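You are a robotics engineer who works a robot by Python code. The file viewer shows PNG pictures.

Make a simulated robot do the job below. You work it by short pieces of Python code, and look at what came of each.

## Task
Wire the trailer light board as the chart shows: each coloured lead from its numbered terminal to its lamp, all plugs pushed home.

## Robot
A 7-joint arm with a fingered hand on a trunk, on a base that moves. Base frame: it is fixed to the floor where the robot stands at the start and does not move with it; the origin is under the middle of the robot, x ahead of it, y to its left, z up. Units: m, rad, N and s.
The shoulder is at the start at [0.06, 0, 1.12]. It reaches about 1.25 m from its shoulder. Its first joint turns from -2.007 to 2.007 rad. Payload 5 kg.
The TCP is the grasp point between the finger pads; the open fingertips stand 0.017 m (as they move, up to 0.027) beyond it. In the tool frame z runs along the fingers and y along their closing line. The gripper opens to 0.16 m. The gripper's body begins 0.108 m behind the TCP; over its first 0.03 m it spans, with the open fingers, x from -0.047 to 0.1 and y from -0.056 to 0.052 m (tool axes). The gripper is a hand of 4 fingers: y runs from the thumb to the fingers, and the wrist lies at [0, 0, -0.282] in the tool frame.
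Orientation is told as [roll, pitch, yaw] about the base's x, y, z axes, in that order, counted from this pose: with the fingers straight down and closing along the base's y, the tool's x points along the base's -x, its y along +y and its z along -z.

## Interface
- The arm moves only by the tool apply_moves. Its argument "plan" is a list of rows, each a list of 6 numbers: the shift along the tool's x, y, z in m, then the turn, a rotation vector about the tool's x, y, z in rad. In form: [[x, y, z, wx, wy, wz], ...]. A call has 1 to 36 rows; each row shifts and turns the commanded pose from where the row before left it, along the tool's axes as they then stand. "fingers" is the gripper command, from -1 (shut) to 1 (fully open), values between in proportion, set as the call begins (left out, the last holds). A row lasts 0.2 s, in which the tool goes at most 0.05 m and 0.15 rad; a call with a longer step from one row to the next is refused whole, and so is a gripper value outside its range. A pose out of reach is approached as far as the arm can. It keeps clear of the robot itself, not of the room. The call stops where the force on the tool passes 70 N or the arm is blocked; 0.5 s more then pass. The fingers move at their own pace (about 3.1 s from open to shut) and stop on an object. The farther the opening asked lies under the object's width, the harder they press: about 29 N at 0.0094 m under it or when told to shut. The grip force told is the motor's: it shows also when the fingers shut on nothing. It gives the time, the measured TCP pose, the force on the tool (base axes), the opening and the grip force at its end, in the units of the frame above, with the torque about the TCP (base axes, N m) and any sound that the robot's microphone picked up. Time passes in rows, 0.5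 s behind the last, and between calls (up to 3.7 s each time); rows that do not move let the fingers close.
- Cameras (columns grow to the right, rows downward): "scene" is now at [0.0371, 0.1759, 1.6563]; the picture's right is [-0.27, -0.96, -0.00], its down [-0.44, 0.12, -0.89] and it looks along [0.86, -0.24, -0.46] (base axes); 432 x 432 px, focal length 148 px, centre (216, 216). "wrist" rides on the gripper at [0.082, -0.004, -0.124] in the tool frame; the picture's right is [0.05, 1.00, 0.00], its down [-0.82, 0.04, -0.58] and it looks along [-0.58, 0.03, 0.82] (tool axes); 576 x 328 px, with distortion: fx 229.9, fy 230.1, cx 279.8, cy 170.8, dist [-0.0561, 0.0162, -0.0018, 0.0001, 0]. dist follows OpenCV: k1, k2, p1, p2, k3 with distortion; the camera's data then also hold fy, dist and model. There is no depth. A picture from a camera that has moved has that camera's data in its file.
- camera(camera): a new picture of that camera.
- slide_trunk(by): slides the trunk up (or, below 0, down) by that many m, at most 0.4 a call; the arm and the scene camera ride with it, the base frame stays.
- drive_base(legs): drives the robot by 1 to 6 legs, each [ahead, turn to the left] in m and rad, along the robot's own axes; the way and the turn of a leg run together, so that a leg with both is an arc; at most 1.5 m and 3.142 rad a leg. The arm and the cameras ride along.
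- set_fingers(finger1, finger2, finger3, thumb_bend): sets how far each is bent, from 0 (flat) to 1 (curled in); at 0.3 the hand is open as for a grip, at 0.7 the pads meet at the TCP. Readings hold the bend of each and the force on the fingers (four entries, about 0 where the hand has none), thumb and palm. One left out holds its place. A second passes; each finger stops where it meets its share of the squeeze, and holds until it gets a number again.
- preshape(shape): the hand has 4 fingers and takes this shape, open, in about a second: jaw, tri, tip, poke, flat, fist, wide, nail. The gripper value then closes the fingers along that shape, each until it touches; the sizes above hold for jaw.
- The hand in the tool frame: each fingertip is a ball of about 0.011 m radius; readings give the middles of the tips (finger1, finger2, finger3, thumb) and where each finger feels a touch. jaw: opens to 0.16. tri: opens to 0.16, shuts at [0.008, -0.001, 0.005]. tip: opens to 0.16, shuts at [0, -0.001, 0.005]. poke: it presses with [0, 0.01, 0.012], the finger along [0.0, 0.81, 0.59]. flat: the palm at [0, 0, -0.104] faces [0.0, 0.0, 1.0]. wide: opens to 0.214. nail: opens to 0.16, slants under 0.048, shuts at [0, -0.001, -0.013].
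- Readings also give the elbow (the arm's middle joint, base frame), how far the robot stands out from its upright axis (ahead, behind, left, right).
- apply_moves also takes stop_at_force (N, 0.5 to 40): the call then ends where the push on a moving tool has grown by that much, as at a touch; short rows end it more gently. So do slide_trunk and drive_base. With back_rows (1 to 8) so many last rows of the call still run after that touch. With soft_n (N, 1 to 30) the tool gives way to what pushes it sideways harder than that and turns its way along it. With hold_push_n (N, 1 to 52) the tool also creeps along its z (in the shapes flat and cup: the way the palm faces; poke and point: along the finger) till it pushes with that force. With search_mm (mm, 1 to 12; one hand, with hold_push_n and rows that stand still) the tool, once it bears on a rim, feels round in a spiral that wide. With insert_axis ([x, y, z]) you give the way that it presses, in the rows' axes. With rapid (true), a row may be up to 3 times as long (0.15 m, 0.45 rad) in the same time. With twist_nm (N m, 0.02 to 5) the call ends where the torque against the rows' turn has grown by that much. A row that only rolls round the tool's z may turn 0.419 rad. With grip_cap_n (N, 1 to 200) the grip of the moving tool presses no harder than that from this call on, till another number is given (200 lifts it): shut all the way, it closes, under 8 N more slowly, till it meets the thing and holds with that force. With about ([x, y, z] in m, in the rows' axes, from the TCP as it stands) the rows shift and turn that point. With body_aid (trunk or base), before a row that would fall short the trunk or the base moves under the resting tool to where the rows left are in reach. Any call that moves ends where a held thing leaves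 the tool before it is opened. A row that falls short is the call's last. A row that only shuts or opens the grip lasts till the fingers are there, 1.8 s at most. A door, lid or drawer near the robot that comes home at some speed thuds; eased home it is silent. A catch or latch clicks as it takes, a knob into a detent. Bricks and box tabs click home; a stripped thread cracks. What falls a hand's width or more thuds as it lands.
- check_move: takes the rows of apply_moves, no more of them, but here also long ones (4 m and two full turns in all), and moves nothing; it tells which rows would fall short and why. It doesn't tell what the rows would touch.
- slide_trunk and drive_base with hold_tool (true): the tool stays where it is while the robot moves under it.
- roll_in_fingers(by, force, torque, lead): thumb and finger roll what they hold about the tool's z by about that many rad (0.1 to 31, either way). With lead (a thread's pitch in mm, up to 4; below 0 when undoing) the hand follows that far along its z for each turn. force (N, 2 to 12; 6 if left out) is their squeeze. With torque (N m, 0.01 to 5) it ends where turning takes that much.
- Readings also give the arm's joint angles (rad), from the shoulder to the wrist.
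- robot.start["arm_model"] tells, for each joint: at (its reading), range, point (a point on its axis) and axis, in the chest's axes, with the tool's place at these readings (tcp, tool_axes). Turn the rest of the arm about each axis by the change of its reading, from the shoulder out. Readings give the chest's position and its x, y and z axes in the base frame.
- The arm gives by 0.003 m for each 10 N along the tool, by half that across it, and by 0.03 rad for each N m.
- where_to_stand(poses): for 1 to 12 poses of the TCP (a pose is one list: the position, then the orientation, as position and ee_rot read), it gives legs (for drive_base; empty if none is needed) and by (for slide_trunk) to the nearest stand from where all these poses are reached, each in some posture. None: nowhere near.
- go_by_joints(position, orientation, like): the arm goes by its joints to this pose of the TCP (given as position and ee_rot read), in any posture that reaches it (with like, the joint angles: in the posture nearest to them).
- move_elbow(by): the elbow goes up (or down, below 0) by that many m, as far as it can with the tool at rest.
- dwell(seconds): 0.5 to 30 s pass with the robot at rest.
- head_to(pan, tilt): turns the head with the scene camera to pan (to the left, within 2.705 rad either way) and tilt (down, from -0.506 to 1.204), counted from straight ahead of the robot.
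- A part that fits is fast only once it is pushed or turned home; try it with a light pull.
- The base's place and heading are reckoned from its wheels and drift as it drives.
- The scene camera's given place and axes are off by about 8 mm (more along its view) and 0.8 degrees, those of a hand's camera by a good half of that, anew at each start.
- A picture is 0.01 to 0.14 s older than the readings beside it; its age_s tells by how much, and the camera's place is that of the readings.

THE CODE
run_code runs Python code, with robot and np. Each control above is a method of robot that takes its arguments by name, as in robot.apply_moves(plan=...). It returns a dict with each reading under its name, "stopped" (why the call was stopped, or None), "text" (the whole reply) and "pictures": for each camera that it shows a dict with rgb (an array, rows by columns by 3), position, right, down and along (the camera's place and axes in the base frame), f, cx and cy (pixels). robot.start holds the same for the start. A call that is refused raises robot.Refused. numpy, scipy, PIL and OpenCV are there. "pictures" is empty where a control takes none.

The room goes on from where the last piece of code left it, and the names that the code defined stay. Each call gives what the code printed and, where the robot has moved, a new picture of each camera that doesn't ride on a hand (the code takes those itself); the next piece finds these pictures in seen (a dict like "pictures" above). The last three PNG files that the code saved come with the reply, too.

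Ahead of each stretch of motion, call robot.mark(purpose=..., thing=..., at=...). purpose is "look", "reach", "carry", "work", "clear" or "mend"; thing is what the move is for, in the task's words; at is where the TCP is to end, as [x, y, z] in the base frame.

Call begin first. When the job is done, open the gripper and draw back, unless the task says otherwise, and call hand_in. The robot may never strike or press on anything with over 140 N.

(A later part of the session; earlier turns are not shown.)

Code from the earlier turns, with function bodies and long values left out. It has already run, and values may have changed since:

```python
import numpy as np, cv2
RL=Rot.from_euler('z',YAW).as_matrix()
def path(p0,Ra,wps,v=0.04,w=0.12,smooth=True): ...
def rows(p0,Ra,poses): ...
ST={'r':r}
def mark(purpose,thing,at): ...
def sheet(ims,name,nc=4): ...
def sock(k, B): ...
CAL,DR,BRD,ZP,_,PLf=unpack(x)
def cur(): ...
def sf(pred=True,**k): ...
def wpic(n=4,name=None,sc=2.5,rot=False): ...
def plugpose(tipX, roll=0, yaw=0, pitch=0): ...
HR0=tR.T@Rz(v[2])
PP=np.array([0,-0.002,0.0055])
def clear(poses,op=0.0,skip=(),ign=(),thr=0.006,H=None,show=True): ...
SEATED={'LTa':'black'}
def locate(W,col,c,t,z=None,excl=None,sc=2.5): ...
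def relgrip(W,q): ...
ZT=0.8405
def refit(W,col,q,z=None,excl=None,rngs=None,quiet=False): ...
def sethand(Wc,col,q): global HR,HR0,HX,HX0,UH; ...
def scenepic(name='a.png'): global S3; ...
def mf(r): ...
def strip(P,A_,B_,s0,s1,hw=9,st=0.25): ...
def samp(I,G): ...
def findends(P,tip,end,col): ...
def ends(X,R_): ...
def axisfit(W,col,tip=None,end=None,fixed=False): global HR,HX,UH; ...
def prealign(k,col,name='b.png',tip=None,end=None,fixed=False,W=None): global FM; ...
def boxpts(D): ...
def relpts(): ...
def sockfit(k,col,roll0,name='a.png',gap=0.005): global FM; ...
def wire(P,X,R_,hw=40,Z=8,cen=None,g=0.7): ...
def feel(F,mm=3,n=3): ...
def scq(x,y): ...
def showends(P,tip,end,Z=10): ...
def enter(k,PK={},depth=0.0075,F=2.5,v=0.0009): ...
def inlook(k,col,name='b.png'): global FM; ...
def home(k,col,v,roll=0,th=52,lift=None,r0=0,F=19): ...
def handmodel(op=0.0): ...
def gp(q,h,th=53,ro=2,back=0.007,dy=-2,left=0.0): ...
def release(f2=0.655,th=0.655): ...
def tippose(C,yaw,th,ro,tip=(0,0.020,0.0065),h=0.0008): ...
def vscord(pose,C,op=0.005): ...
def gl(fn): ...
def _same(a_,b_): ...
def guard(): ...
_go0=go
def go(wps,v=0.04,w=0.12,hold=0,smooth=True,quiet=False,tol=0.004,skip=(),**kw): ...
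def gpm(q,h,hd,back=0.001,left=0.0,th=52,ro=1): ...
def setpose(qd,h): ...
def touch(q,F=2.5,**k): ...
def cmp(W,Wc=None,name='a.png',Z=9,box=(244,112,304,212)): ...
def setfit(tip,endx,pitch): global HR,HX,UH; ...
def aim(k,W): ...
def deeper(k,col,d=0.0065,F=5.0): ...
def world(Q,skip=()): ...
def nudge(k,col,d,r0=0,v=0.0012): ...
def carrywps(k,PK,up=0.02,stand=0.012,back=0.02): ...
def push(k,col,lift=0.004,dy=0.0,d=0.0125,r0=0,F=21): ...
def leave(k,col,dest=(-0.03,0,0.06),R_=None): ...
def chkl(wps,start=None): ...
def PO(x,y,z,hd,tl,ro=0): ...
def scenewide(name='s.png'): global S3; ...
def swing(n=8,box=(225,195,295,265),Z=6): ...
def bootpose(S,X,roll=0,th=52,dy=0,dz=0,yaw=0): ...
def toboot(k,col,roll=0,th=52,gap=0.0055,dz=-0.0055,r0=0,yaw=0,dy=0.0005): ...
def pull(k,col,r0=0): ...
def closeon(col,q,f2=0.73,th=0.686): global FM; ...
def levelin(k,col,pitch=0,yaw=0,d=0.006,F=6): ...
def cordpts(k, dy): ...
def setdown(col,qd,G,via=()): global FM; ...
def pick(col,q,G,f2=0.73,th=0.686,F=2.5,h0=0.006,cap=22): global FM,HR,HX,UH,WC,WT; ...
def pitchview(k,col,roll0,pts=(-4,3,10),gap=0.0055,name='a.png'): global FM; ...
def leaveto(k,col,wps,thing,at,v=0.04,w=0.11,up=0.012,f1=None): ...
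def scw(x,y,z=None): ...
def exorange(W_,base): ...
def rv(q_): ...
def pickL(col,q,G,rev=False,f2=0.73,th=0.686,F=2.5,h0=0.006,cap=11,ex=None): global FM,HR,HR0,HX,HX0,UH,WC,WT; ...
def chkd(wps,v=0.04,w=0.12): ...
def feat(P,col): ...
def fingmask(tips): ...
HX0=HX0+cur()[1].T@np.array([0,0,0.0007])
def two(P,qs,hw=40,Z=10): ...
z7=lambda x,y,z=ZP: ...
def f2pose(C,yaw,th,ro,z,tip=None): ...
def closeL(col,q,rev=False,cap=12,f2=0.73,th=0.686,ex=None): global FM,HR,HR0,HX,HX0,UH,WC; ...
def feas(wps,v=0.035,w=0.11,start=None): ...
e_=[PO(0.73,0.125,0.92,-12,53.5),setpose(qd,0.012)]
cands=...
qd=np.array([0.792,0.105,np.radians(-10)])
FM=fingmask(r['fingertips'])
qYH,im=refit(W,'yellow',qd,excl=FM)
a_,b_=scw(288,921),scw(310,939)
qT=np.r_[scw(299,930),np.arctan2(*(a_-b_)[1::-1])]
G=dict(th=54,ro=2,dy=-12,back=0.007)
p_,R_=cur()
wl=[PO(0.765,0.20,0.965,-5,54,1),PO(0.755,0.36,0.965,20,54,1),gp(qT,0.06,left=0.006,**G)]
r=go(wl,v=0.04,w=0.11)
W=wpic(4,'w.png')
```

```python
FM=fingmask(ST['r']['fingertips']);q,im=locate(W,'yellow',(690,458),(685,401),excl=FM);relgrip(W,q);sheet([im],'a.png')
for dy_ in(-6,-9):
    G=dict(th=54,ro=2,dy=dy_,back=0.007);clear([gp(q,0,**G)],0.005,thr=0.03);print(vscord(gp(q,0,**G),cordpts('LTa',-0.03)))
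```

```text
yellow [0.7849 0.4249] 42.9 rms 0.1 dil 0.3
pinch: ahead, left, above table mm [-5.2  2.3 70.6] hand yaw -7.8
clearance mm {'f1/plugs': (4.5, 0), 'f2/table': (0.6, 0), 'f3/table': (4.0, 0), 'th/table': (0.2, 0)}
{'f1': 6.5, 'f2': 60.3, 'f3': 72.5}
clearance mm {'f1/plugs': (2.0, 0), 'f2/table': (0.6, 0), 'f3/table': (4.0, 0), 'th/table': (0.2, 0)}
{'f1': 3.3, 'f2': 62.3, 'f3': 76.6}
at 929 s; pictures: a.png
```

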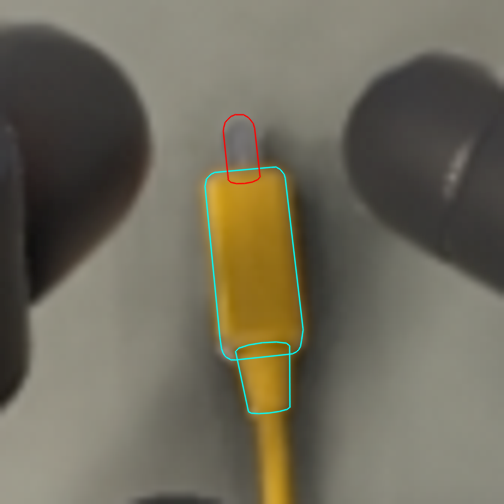

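```python
G=dict(th=54,ro=1.8,dy=-4,back=0.007);clear([gp(q,0,**G)],0.005,thr=0.03)
q,r=pick('yellow',q,G,h0=0.006)
```

```text
clearance mm {'f1/plugs': (6.7, 0), 'f2/table': (0.7, 0), 'f3/table': (4.0, 0), 'th/table': (0.1, 0)}
yellow [0.7853 0.4241] 42.3 rms 0.13 dil 0.45
pinch: ahead, left, above table mm [-6.7  0.6 20. ] hand yaw -3.5
touch 12.6 [0.0, 1.5, 0.0, 0.1, 0.0, 0.1] [-0.4 -0.9  2.2]
t 934.0 p [0.7765 0.4175 0.857 ] F [-0.8 -0.1  1.1] gap 0.1306 grip 6.8 ff [0.1, 6.1, 0.1, 0.0, 6.7, 0.1] q [0.244, 1.103, 0.941, 1.99, 0.375, -0.616, 0.452] stop None ['mean force: [0.07, -0.09, 1.86]', 'touch: [-, [0.0001, 0.0091, 0.0054], -, [-0.0003, -0.0061, 0.0058]]', 'stops so far: 1, the hardest at 83 N']
   [[0.03, 0.1266, -0.0161], [-0.0002, 0.0159, 0.0053], [-0.0295, -0.0262, -0.0535], [-0.0004, -0.015, 0.0037]] [0.01, 0.67, 1.0, 0.69]
t 935.3 p [0.7763 0.4176 0.8572] F [0.4 1.  1.3] gap 0.1352 grip 5.6 ff [0.0, 5.3, 0.0, 0.0, 6.5, 0.1] q [0.244, 1.103, 0.941, 1.99, 0.375, -0.616, 0.452] stop None ['mean force: [-0.04, -0.07, 1.76]', 'touch: [-, [-0.0005, 0.0043, 0.0063], -, [-0.0011, -0.0122, 0.0077]]', 'stops so far: 1, the hardest at 83 N']
   [[0.03, 0.1266, -0.0161], [0.0, 0.0117, 0.0044], [-0.0295, -0.0262, -0.0535], [-0.0001, -0.0196, 0.0048]] [0.01, 0.7, 1.0, 0.67]
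t 936.2 p [0.7765 0.4175 0.8572] F [0.2 0.7 1.8] gap 0.1309 grip 10.6 ff [0.0, 10.3, 0.1, 0.1, 11.1, 0.0] q [0.243, 1.101, 0.941, 1.99, 0.377, -0.618, 0.452] stop None ['mean force: [-0.28, -0.05, 2.03]', 'touch: [-, [0.0002, 0.0081, 0.0053], -, [0.0001, -0.0049, 0.0046]]', 'stops so far: 1, the hardest at 83 N']
   [[0.03, 0.1266, -0.0161], [0.0006, 0.0159, 0.0062], [-0.0295, -0.0262, -0.0535], [-0.0002, -0.0156, 0.003]] [0.01, 0.68, 1.0, 0.68]
pinch: ahead, left, above table mm [-7.3  2.1 13. ] hand yaw -6.0
yellow [0.7862 0.4242] 44.1 rms 0.13 dil 0.62
ends [271.1 125.1] [277.6 193.1] len 68.29 slide,side [-3.1  0.3] yaw,pitch [ 1.2 11.5]
at 937 s; pictures: scene, a.png
```

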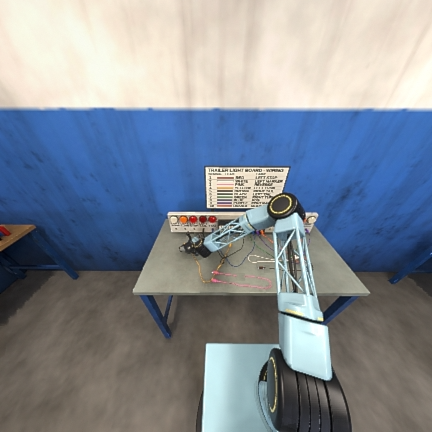

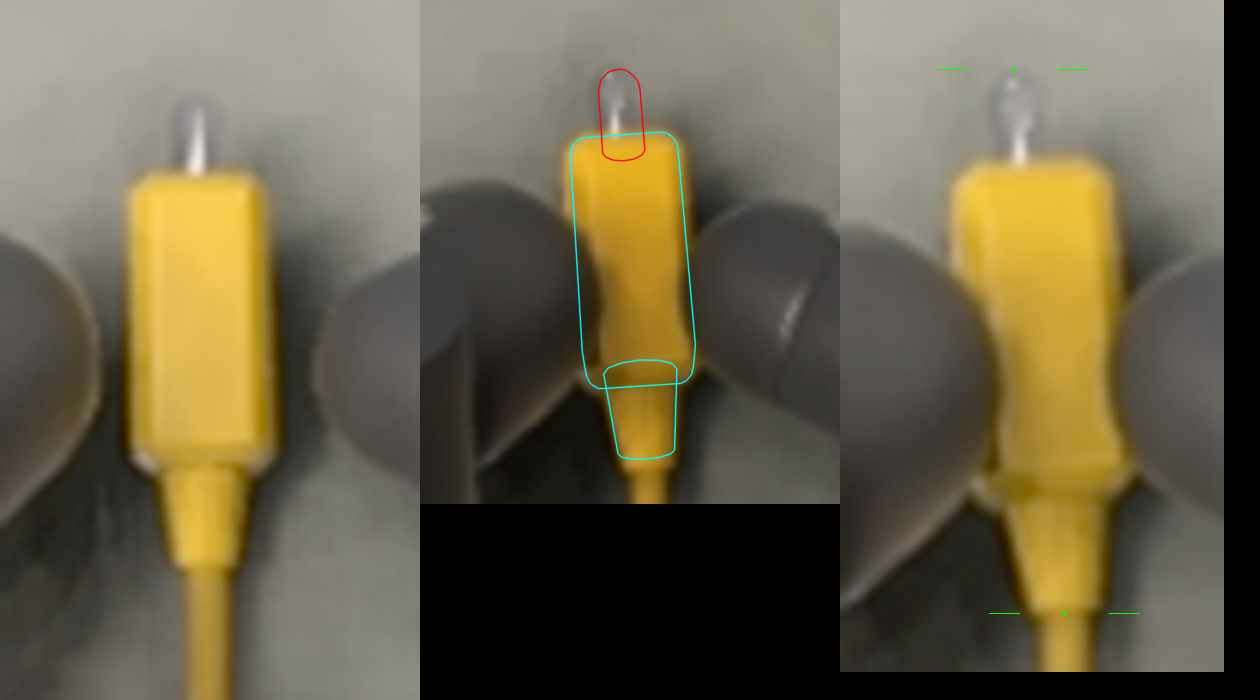

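```python
def closeon(col,q,f2=0.73,th=0.686):
    global FM
    for i_ in range(3):
        r=sf(finger2=f2,thumb_bend=th)
        ff=r['finger forces'];tt=r['fingertips']
        if min(ff[1],ff[4])>5.3 and tt[1][1]-tt[3][1]<0.0335:break
    FM=fingmask(r['fingertips']);Wc=wpic(6);im=sethand(Wc,col,q)
    im2=axisfit(Wc,col,*ends(HX0,HR0));return r,Wc,[im,im2]
k='LTu';col='yellow';PK=dict(pitch=1)
HX0=HX0+cur()[1].T@np.array([0,0,0.0009]);setfit(np.array([271.1,125.3]),277.6,9)
p_,R_=cur();wp_=carrywps(k,PK,0.022,stand=0.014,back=0.012);wp_[0]=(p_+[-0.001,0.002,0.026],R_);mark('carry','yellow lead plug to LEFT TURN',wp_[-1][0]);clear(path(*cur(),wp_,0.013,0.09),0.0,thr=0.012)
r=go(wp_,v=0.013,w=0.09);W=prealign(k,col);cmp(W)
```

```text
slide,side [-2.8  0.3] yaw 1.3 (array([271.1, 125.3]), array([277.6   , 193.0164]))
clearance mm {'f1/plugs': (6.7, 0), 'f2/table': (4.8, 0), 'f3/table': (8.1, 0), 'th/table': (4.0, 0)}
t 941.6 p [0.8619 0.4383 0.9041] F [ 0.1  0.2 -0.1] gap 0.13 grip 10.9 ff [0.0, 10.3, 0.0, 0.0, 10.4, 0.0] q [-0.134, 1.047, 0.846, 1.569, 1.265, -1.042, 0.396] stop None ['touch: [-, [-0.0001, 0.0083, 0.0056], -, [0.0001, -0.0053, 0.0054]]', "joints allow a turn about the tool's z of: [3.142, -3.491]", 'stops so far: 1, the hardest at 83 N']
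  est [0.8625 0.4383 0.9037] err [-0.0002  0.0002 -0.    ] 0.0079
ends [270.4 124.7] [279.  192.9] len 68.67 slide,side [-3.1 -0.1] yaw,pitch [ 3.  11.5]
reg ['LM', 'LTu', 'LS'] res 0.06 shift mm [ 0.1 -0.6  0.2]
tip-socket mm [-12.6   0.4   0.4] yaw,pitch [2.1 3.5] tilt 46.0
at 942 s; pictures: scene, b.png, a.png
```

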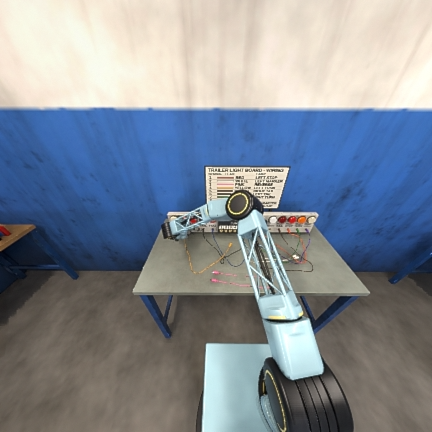

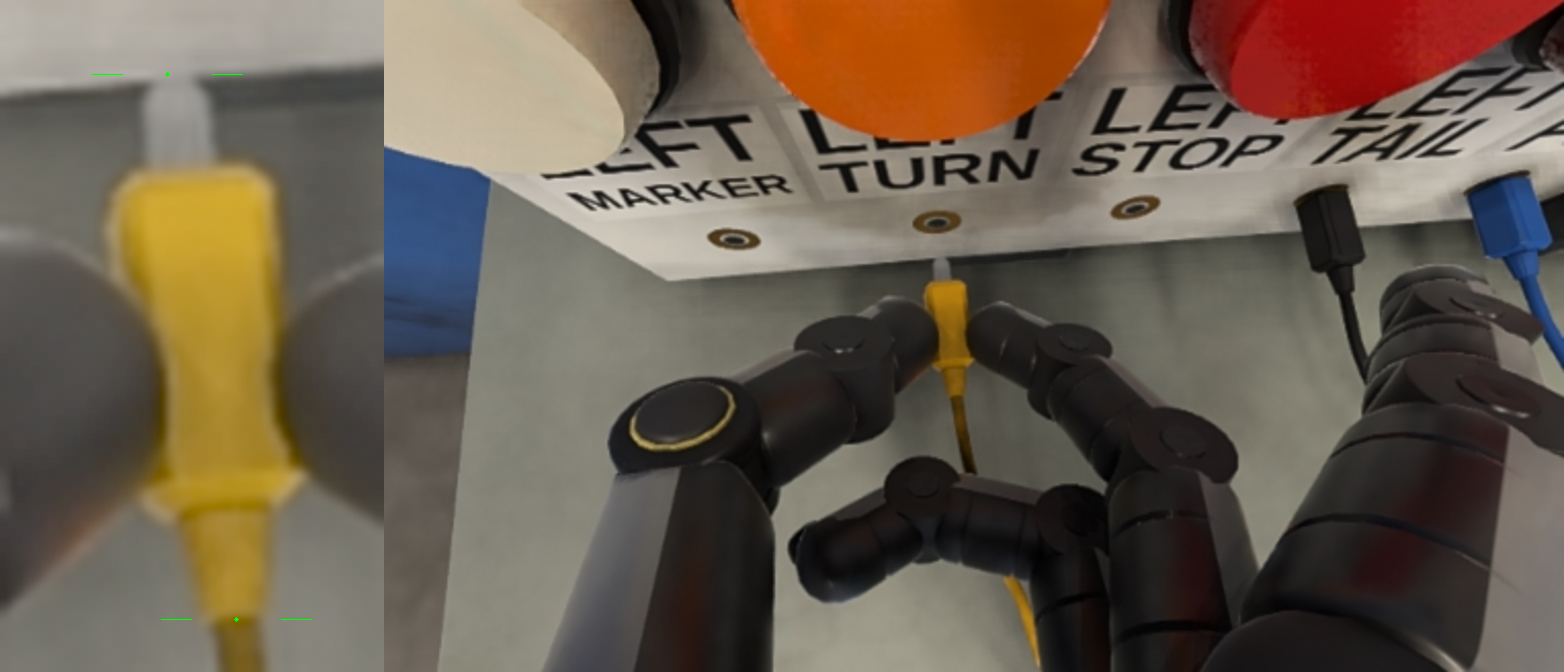

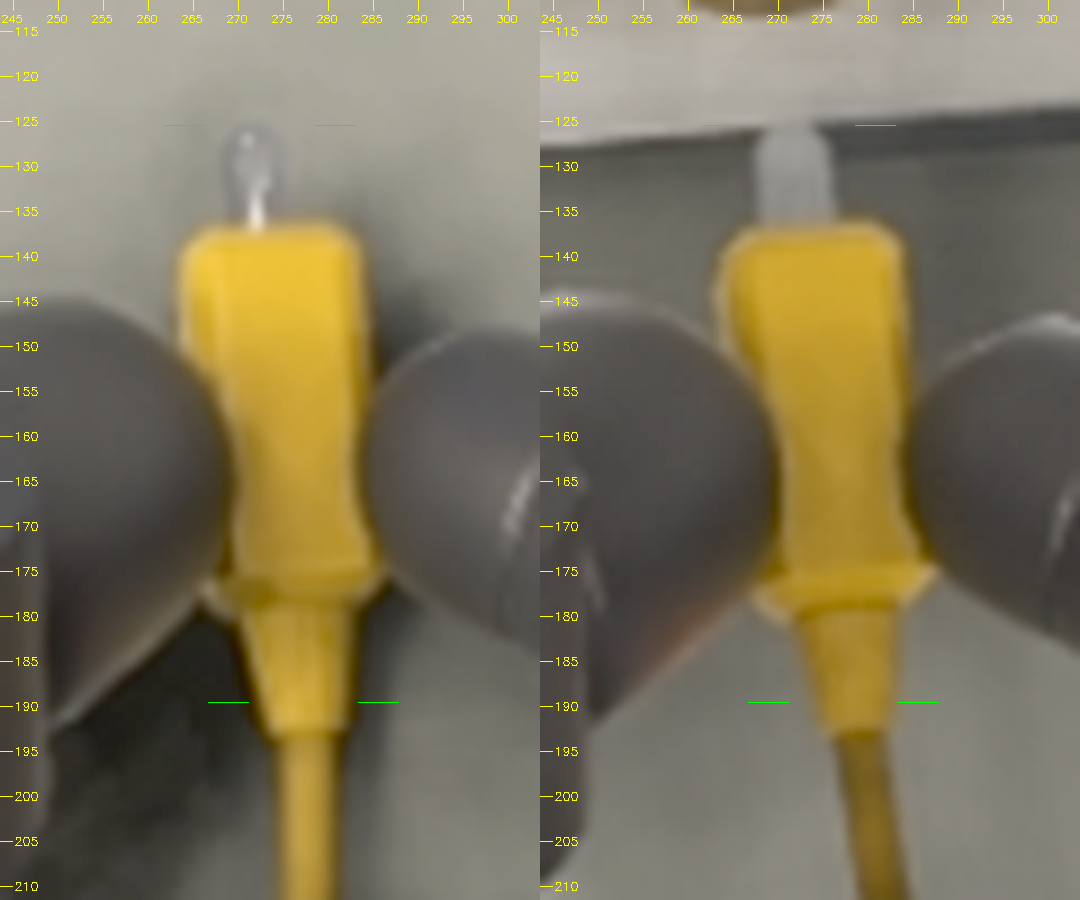

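```python
setfit(np.array([271.3,125.0]),278.8,10);aim(k,W)
mark('work','yellow lead plug into LEFT TURN',plugpose(sock(k,BRD),**PK)[0])
r=enter(k,PK,depth=0.0065,F=2.5);o_=inlook(k,col);cmp(o_[0])
```

```text
slide,side [-2.9 -0.2] yaw 2.1 (array([271.3, 125. ]), array([278.8   , 192.8838]))
reg ['LM', 'LTu', 'LS'] res 0.06 shift mm [ 0.1 -0.6  0.2]
tip-socket mm [-12.6  -0.2  -0.3] yaw,pitch [1.2 2. ] tilt 46.0
stopped [-0.7  0.4 -1.3] [0.0, 10.6, 0.0, 0.1, 10.2, 0.0] tip [2.2 0.2 1. ] ['touch: [-, [-0.0006, 0.0088, 0.0053], -, [0.0002, -0.0059, 0.005]]']
LTu gap 7.9 yaw 0.4 pitch 1.4 boot-socket [-44.5  -0.4  -1.1] rigid tip [ 2.9 -0.   0.1] boot moved px [0.4 0.1] rings 2
at 945 s; pictures: scene, b.png, a.png
```

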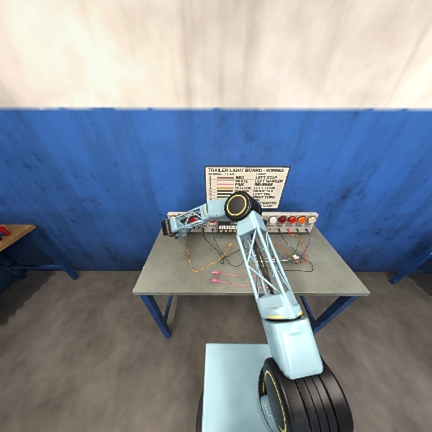

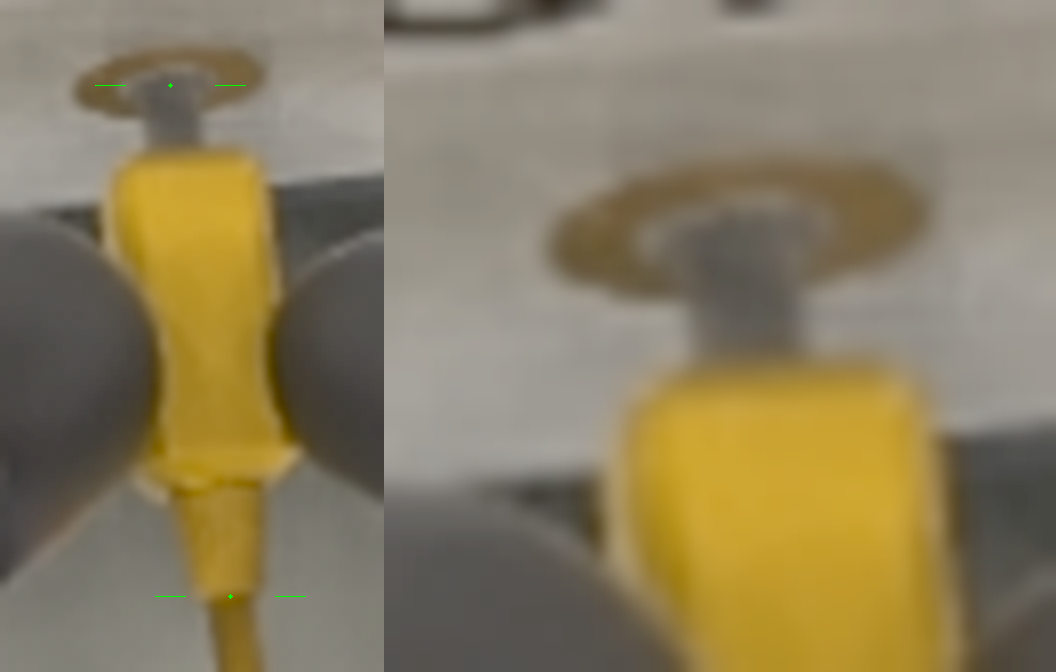

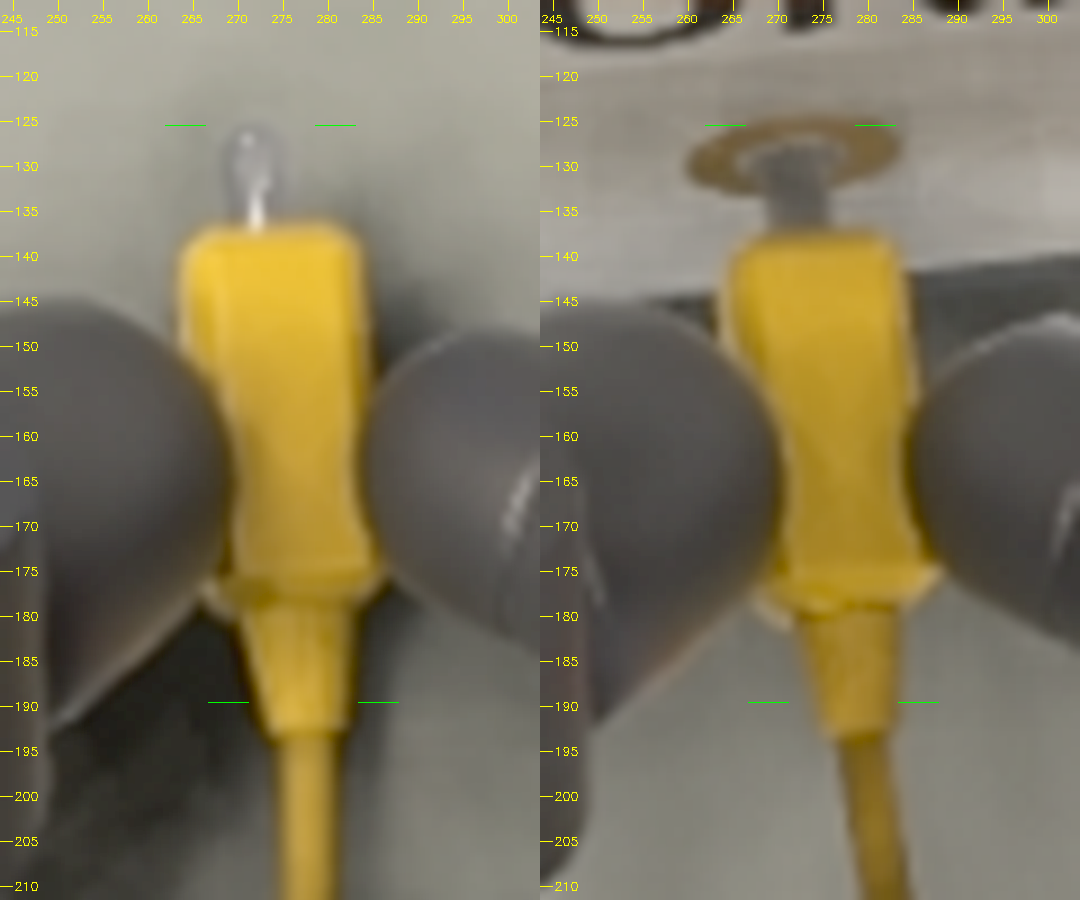

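```python
r,gap=levelin(k,col,0.6,0,0.0062,5)
```

```text
stopped [-0.6 -1.  -0.7] [0.0, 10.7, 0.0, 0.0, 10.1, 0.0] ['touch: [-, [0.0007, 0.0093, 0.0048], -, [-0.0003, -0.0042, 0.0052]]']
LTu gap 6.5 yaw 0.9 pitch 0.6 boot-socket [-43.1  -0.7  -0.4] rigid tip [ 4.5 -0.2  0.2] boot moved px [0.8 0.4] rings 2
at 946 s; pictures: scene, b.png
```

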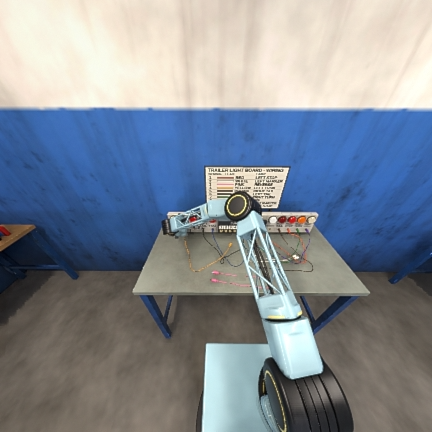

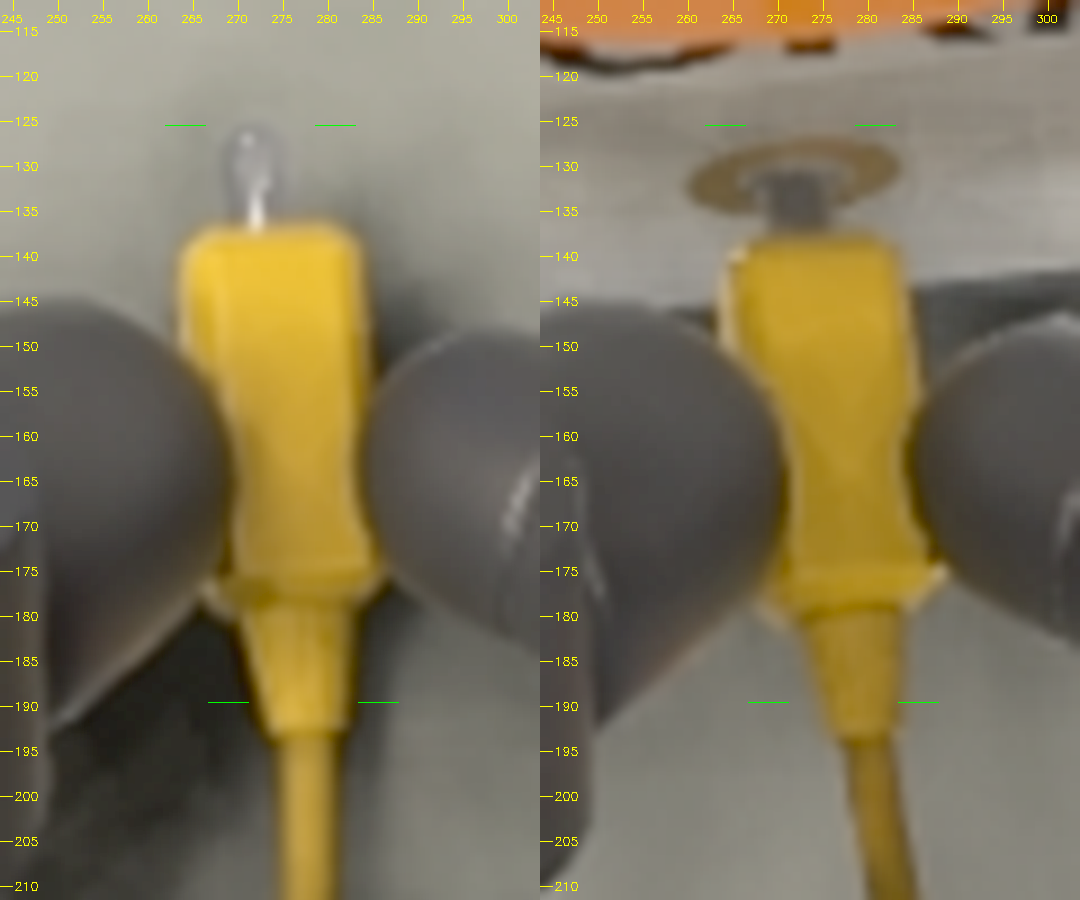

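```python
r=deeper(k,col,0.0045,7.0)
```

```text
no stop [-6.4 -0.3  0.7] [0.1, 11.1, 0.0, 0.1, 10.0, 0.0] ['touch: [-, [0.0002, 0.0092, 0.0056], -, [0.0006, -0.0035, 0.0036]]']
LTu gap 5.9 yaw 0.4 pitch -1.1 boot-socket [-42.5  -0.3   0.8] rigid tip [6.2 0.4 1.5] boot moved px [1.2 2. ] rings 2
at 948 s; pictures: scene, b.png, a.png
```

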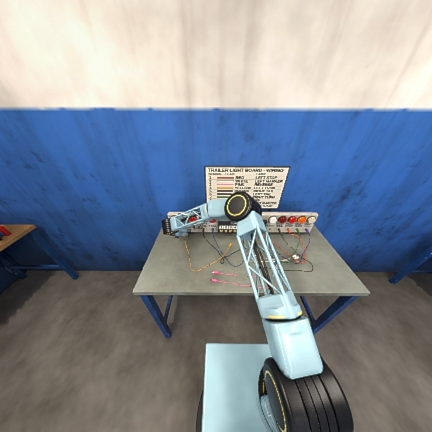

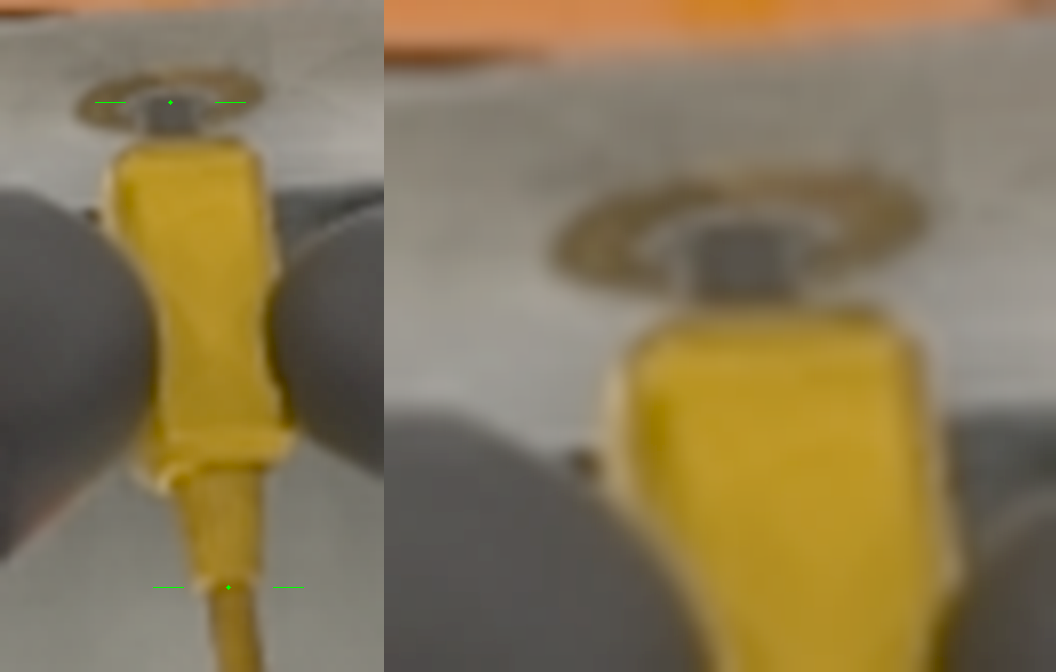

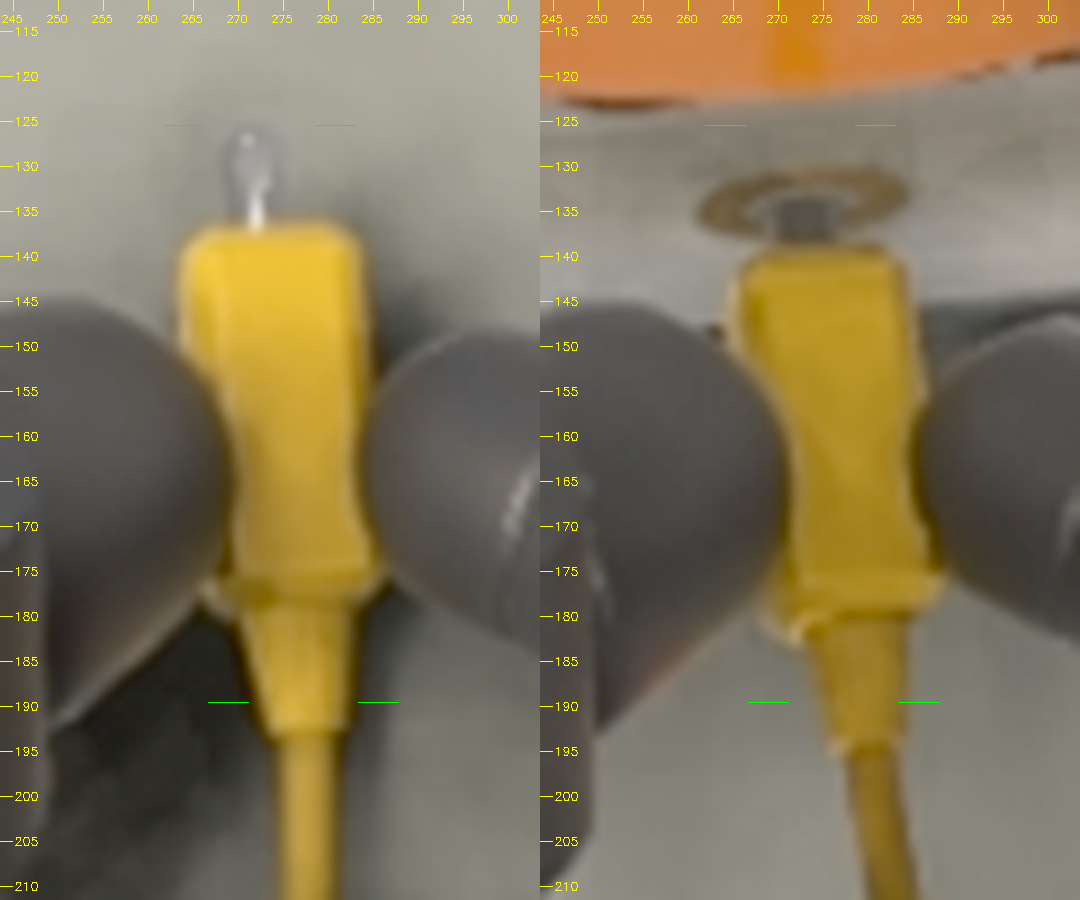

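```python
v=toboot(k,col,roll=0,gap=0.0057,dz=-0.0055,r0=10,yaw=-2)
```

```text
[-0.3  0.1  0.3] [0.0, 0.0, 0.0, 0.0, 0.0, 0.0] 0.646 0.66
LTu gap 5.3 yaw,pitch,roll [ 2.   5.9 11. ] side -0.5 rms 0.11 dil -0.02 PC-S [-38.1  -0.3  -7. ] rings 2
at 950 s; pictures: scene, a.png
```

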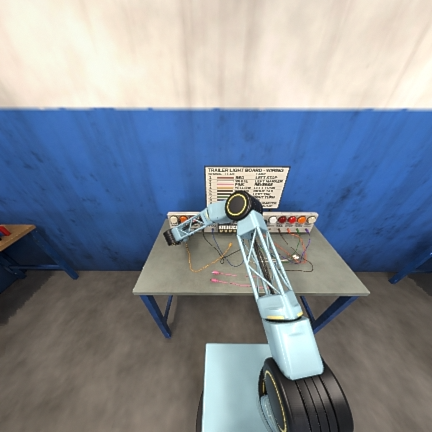

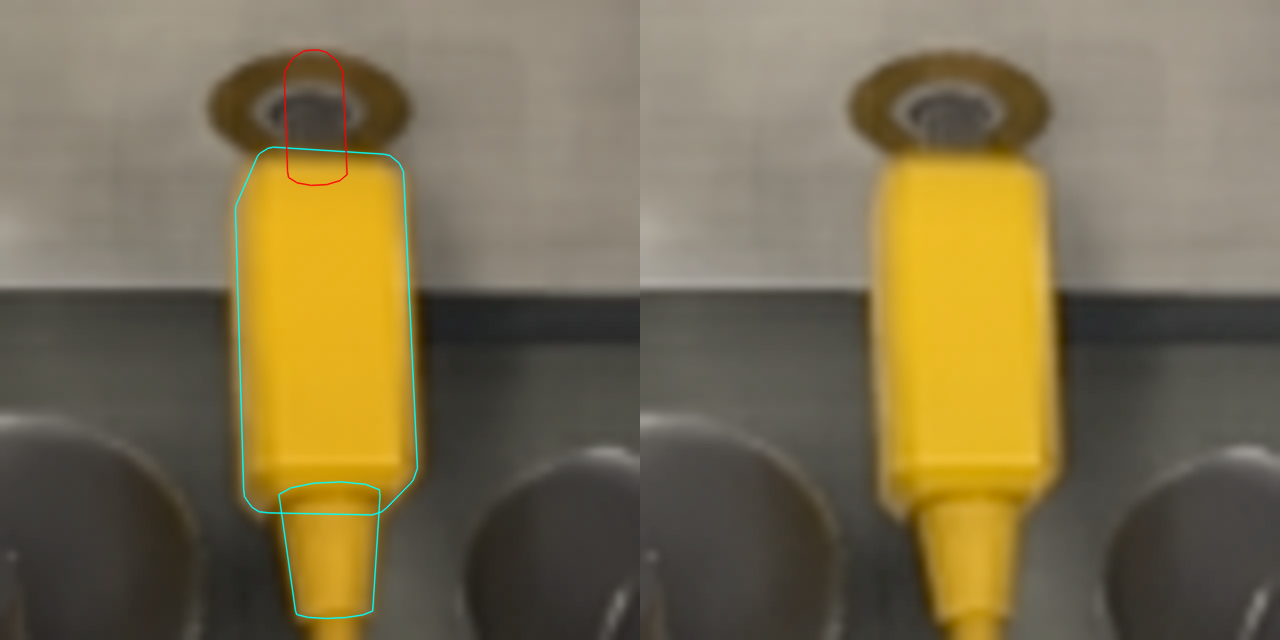

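```python
p_,R_=cur();go([(p_+[-0.0018,0,0.0015],R_)],quiet=True,smooth=False,tol=0.008)
r=sf(finger2=0.745,thumb_bend=0.70)
r,v,snap=push(k,col,lift=0.0038,dy=0.0004,r0=10,d=0.0135)
```

```text
t 952.1 p [0.8633 0.4391 0.8924] F [-1.9  3.2  0.1] gap 0.1278 grip 8.2 ff [0.0, 6.6, 0.0, 0.0, 9.8, 0.1] q [-0.141, 1.049, 0.798, 1.634, 1.094, -1.014, 0.487] stop None ['mean force: [-0.78, 0.29, 0.11]', 'touch: [-, [0.0021, 0.0048, 0.0029], -, [0.0051, -0.0048, 0.0092]]', 'stops so far: 1, the hardest at 83 N']
   [[0.03, 0.1266, -0.0161], [0.0001, 0.0126, 0.0038], [-0.0295, -0.0262, -0.0535], [-0.0001, -0.0118, 0.0037]] [0.01, 0.7, 1.0, 0.37]
SNAP [-18.7   0.9  -3.2] [0.0, 13.7, 0.1, 0.0, 15.3, 0.1] False ['touch: [-, [0.0034, 0.0082, 0.0059], -, [0.0039, -0.0037, 0.0096]]', 'heard: snap']
LTu gap -0.2 yaw,pitch,roll [-0.8 -1.3 -0.9] side -0.1 rms 0.09 dil 0.56 PC-S [-33.7   3.2  -2.3] rings 2
at 955 s; pictures: scene, a.png
```

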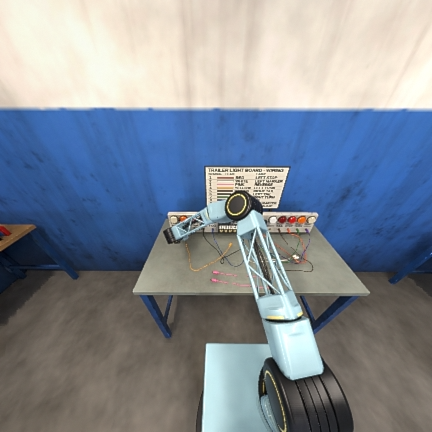

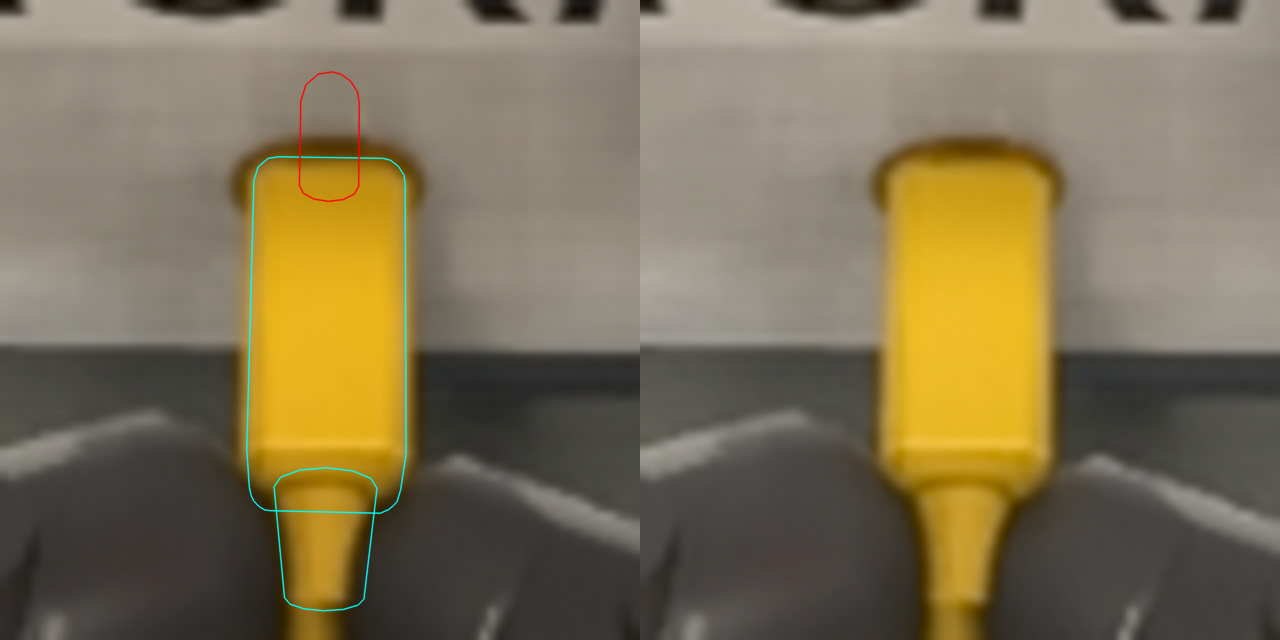

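```python
SEATED[k]=col
r,v=pull(k,col,0);scenepic('s.png')
qW=np.array([0.678,-0.325,np.radians(-65)]);G=dict(th=54,ro=2,dy=-3,back=0.004)
wl=[PO(0.79,0.37,0.99,-8,54),PO(0.73,0.05,1.03,-35,54),PO(0.675,-0.24,0.98,-60,54,1),gp(qW,0.07,**G)];print(feas(wl,0.045,0.11))
```

```text
pull [ 0.8  3.6 -1.7] [0.0, 4.3, 0.0, 0.1, 8.9, 0.0] []
LTu gap -0.0 yaw,pitch,roll [ 1.3 -1.7  0.7] side -0.1 rms 0.09 dil 0.53 PC-S [-35.5   1.1  -2.1] rings 2
(True, 22, 'every row is in reach')
at 956 s; pictures: scene, a.png, s.png
```

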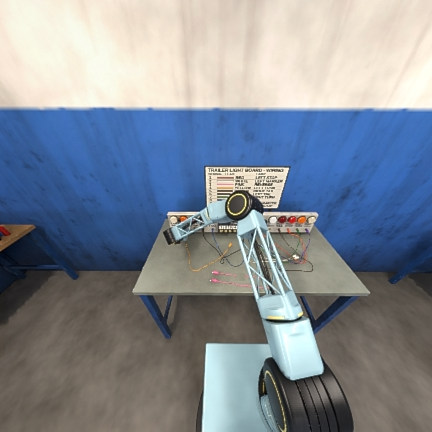

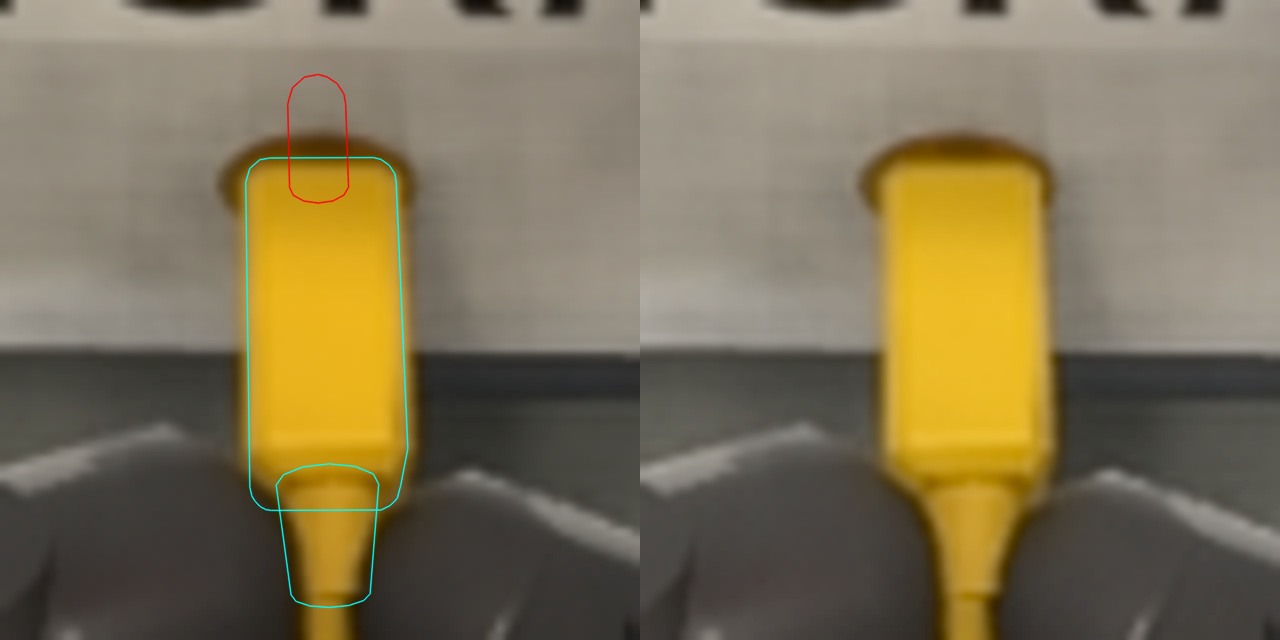

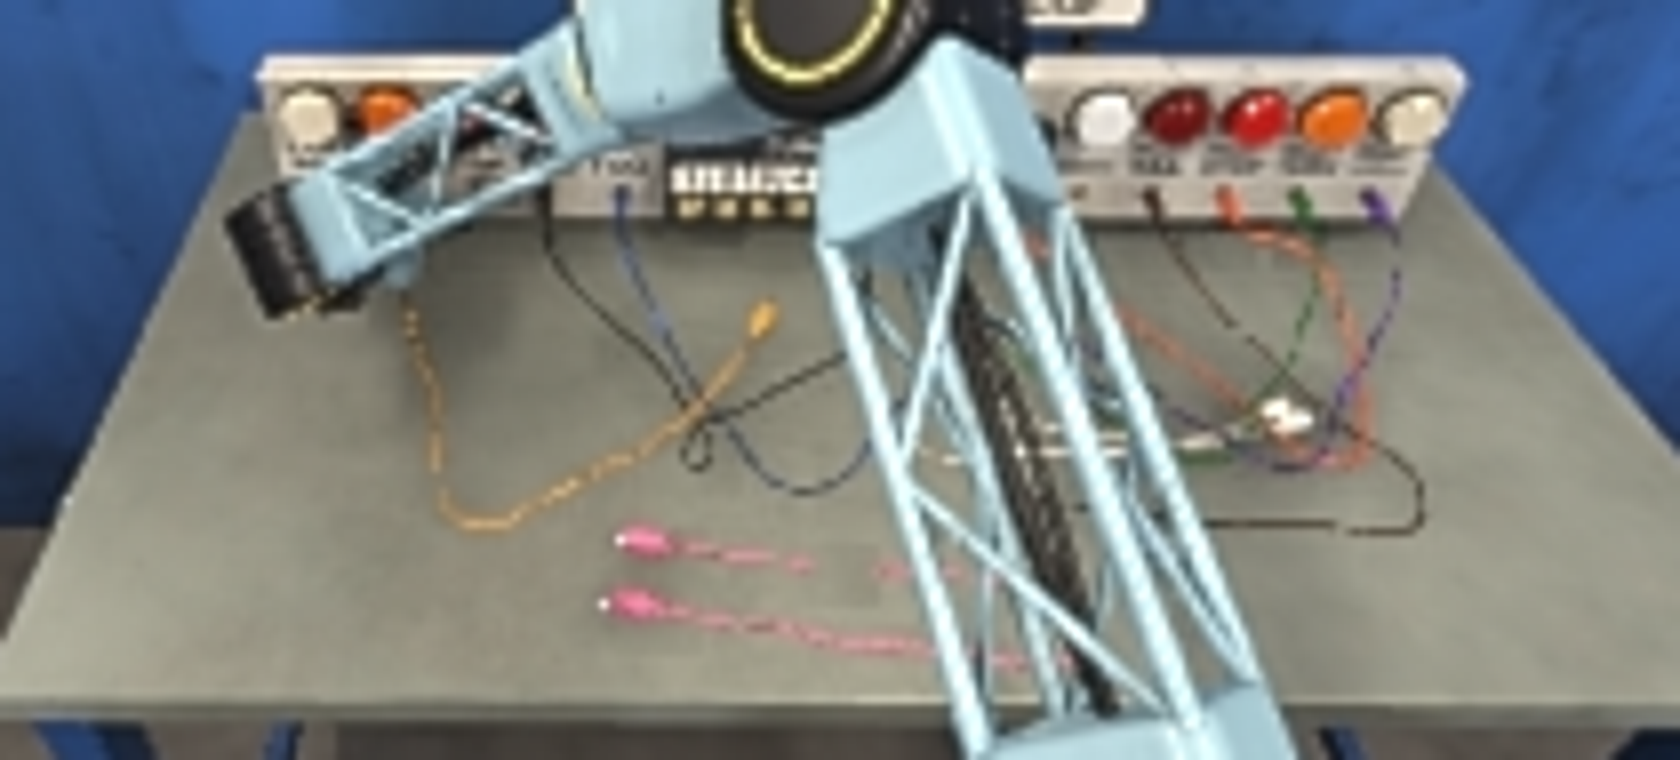

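```python
p1,R1=cur();r=_go0([(p1+[-0.002,0,0],R1)],v=0.003,smooth=False,quiet=True);print('pull',(np.array(r['force'])@RL).round(1));v=sockfit(k,col,0,gap=0.0)
if v[0]<0.0015:
    r=leaveto(k,col,wl,'white lead plug',gp(qW,0,**G)[0],v=0.045,w=0.11);W=wpic(4,'w.png')
```

```text
pull [ 5.9  2.  -1.5]
LTu gap 0.0 yaw,pitch,roll [ 3.1 -4.1  1.6] side -0.1 rms 0.11 dil 0.32 PC-S [-37.    0.3  -1.8] rings 2
t 963.1 p [ 0.6714 -0.3184  0.9281] F [0.  0.  0.3] gap 0.1365 grip 0.0 ff [0.0, 0.0, 0.1, 0.0, 0.0, 0.0] q [0.691, 0.668, 0.565, 2.199, 1.176, -1.066, 1.058] stop None ["joints allow a turn about the tool's z of: [2.618, -4.189]", 'stops so far: 1, the hardest at 83 N']
  est [ 0.6721 -0.318   0.9274] err [-0.0013 -0.0004  0.0009] 0.0054
at 963 s; pictures: scene, a.png, w.png
```

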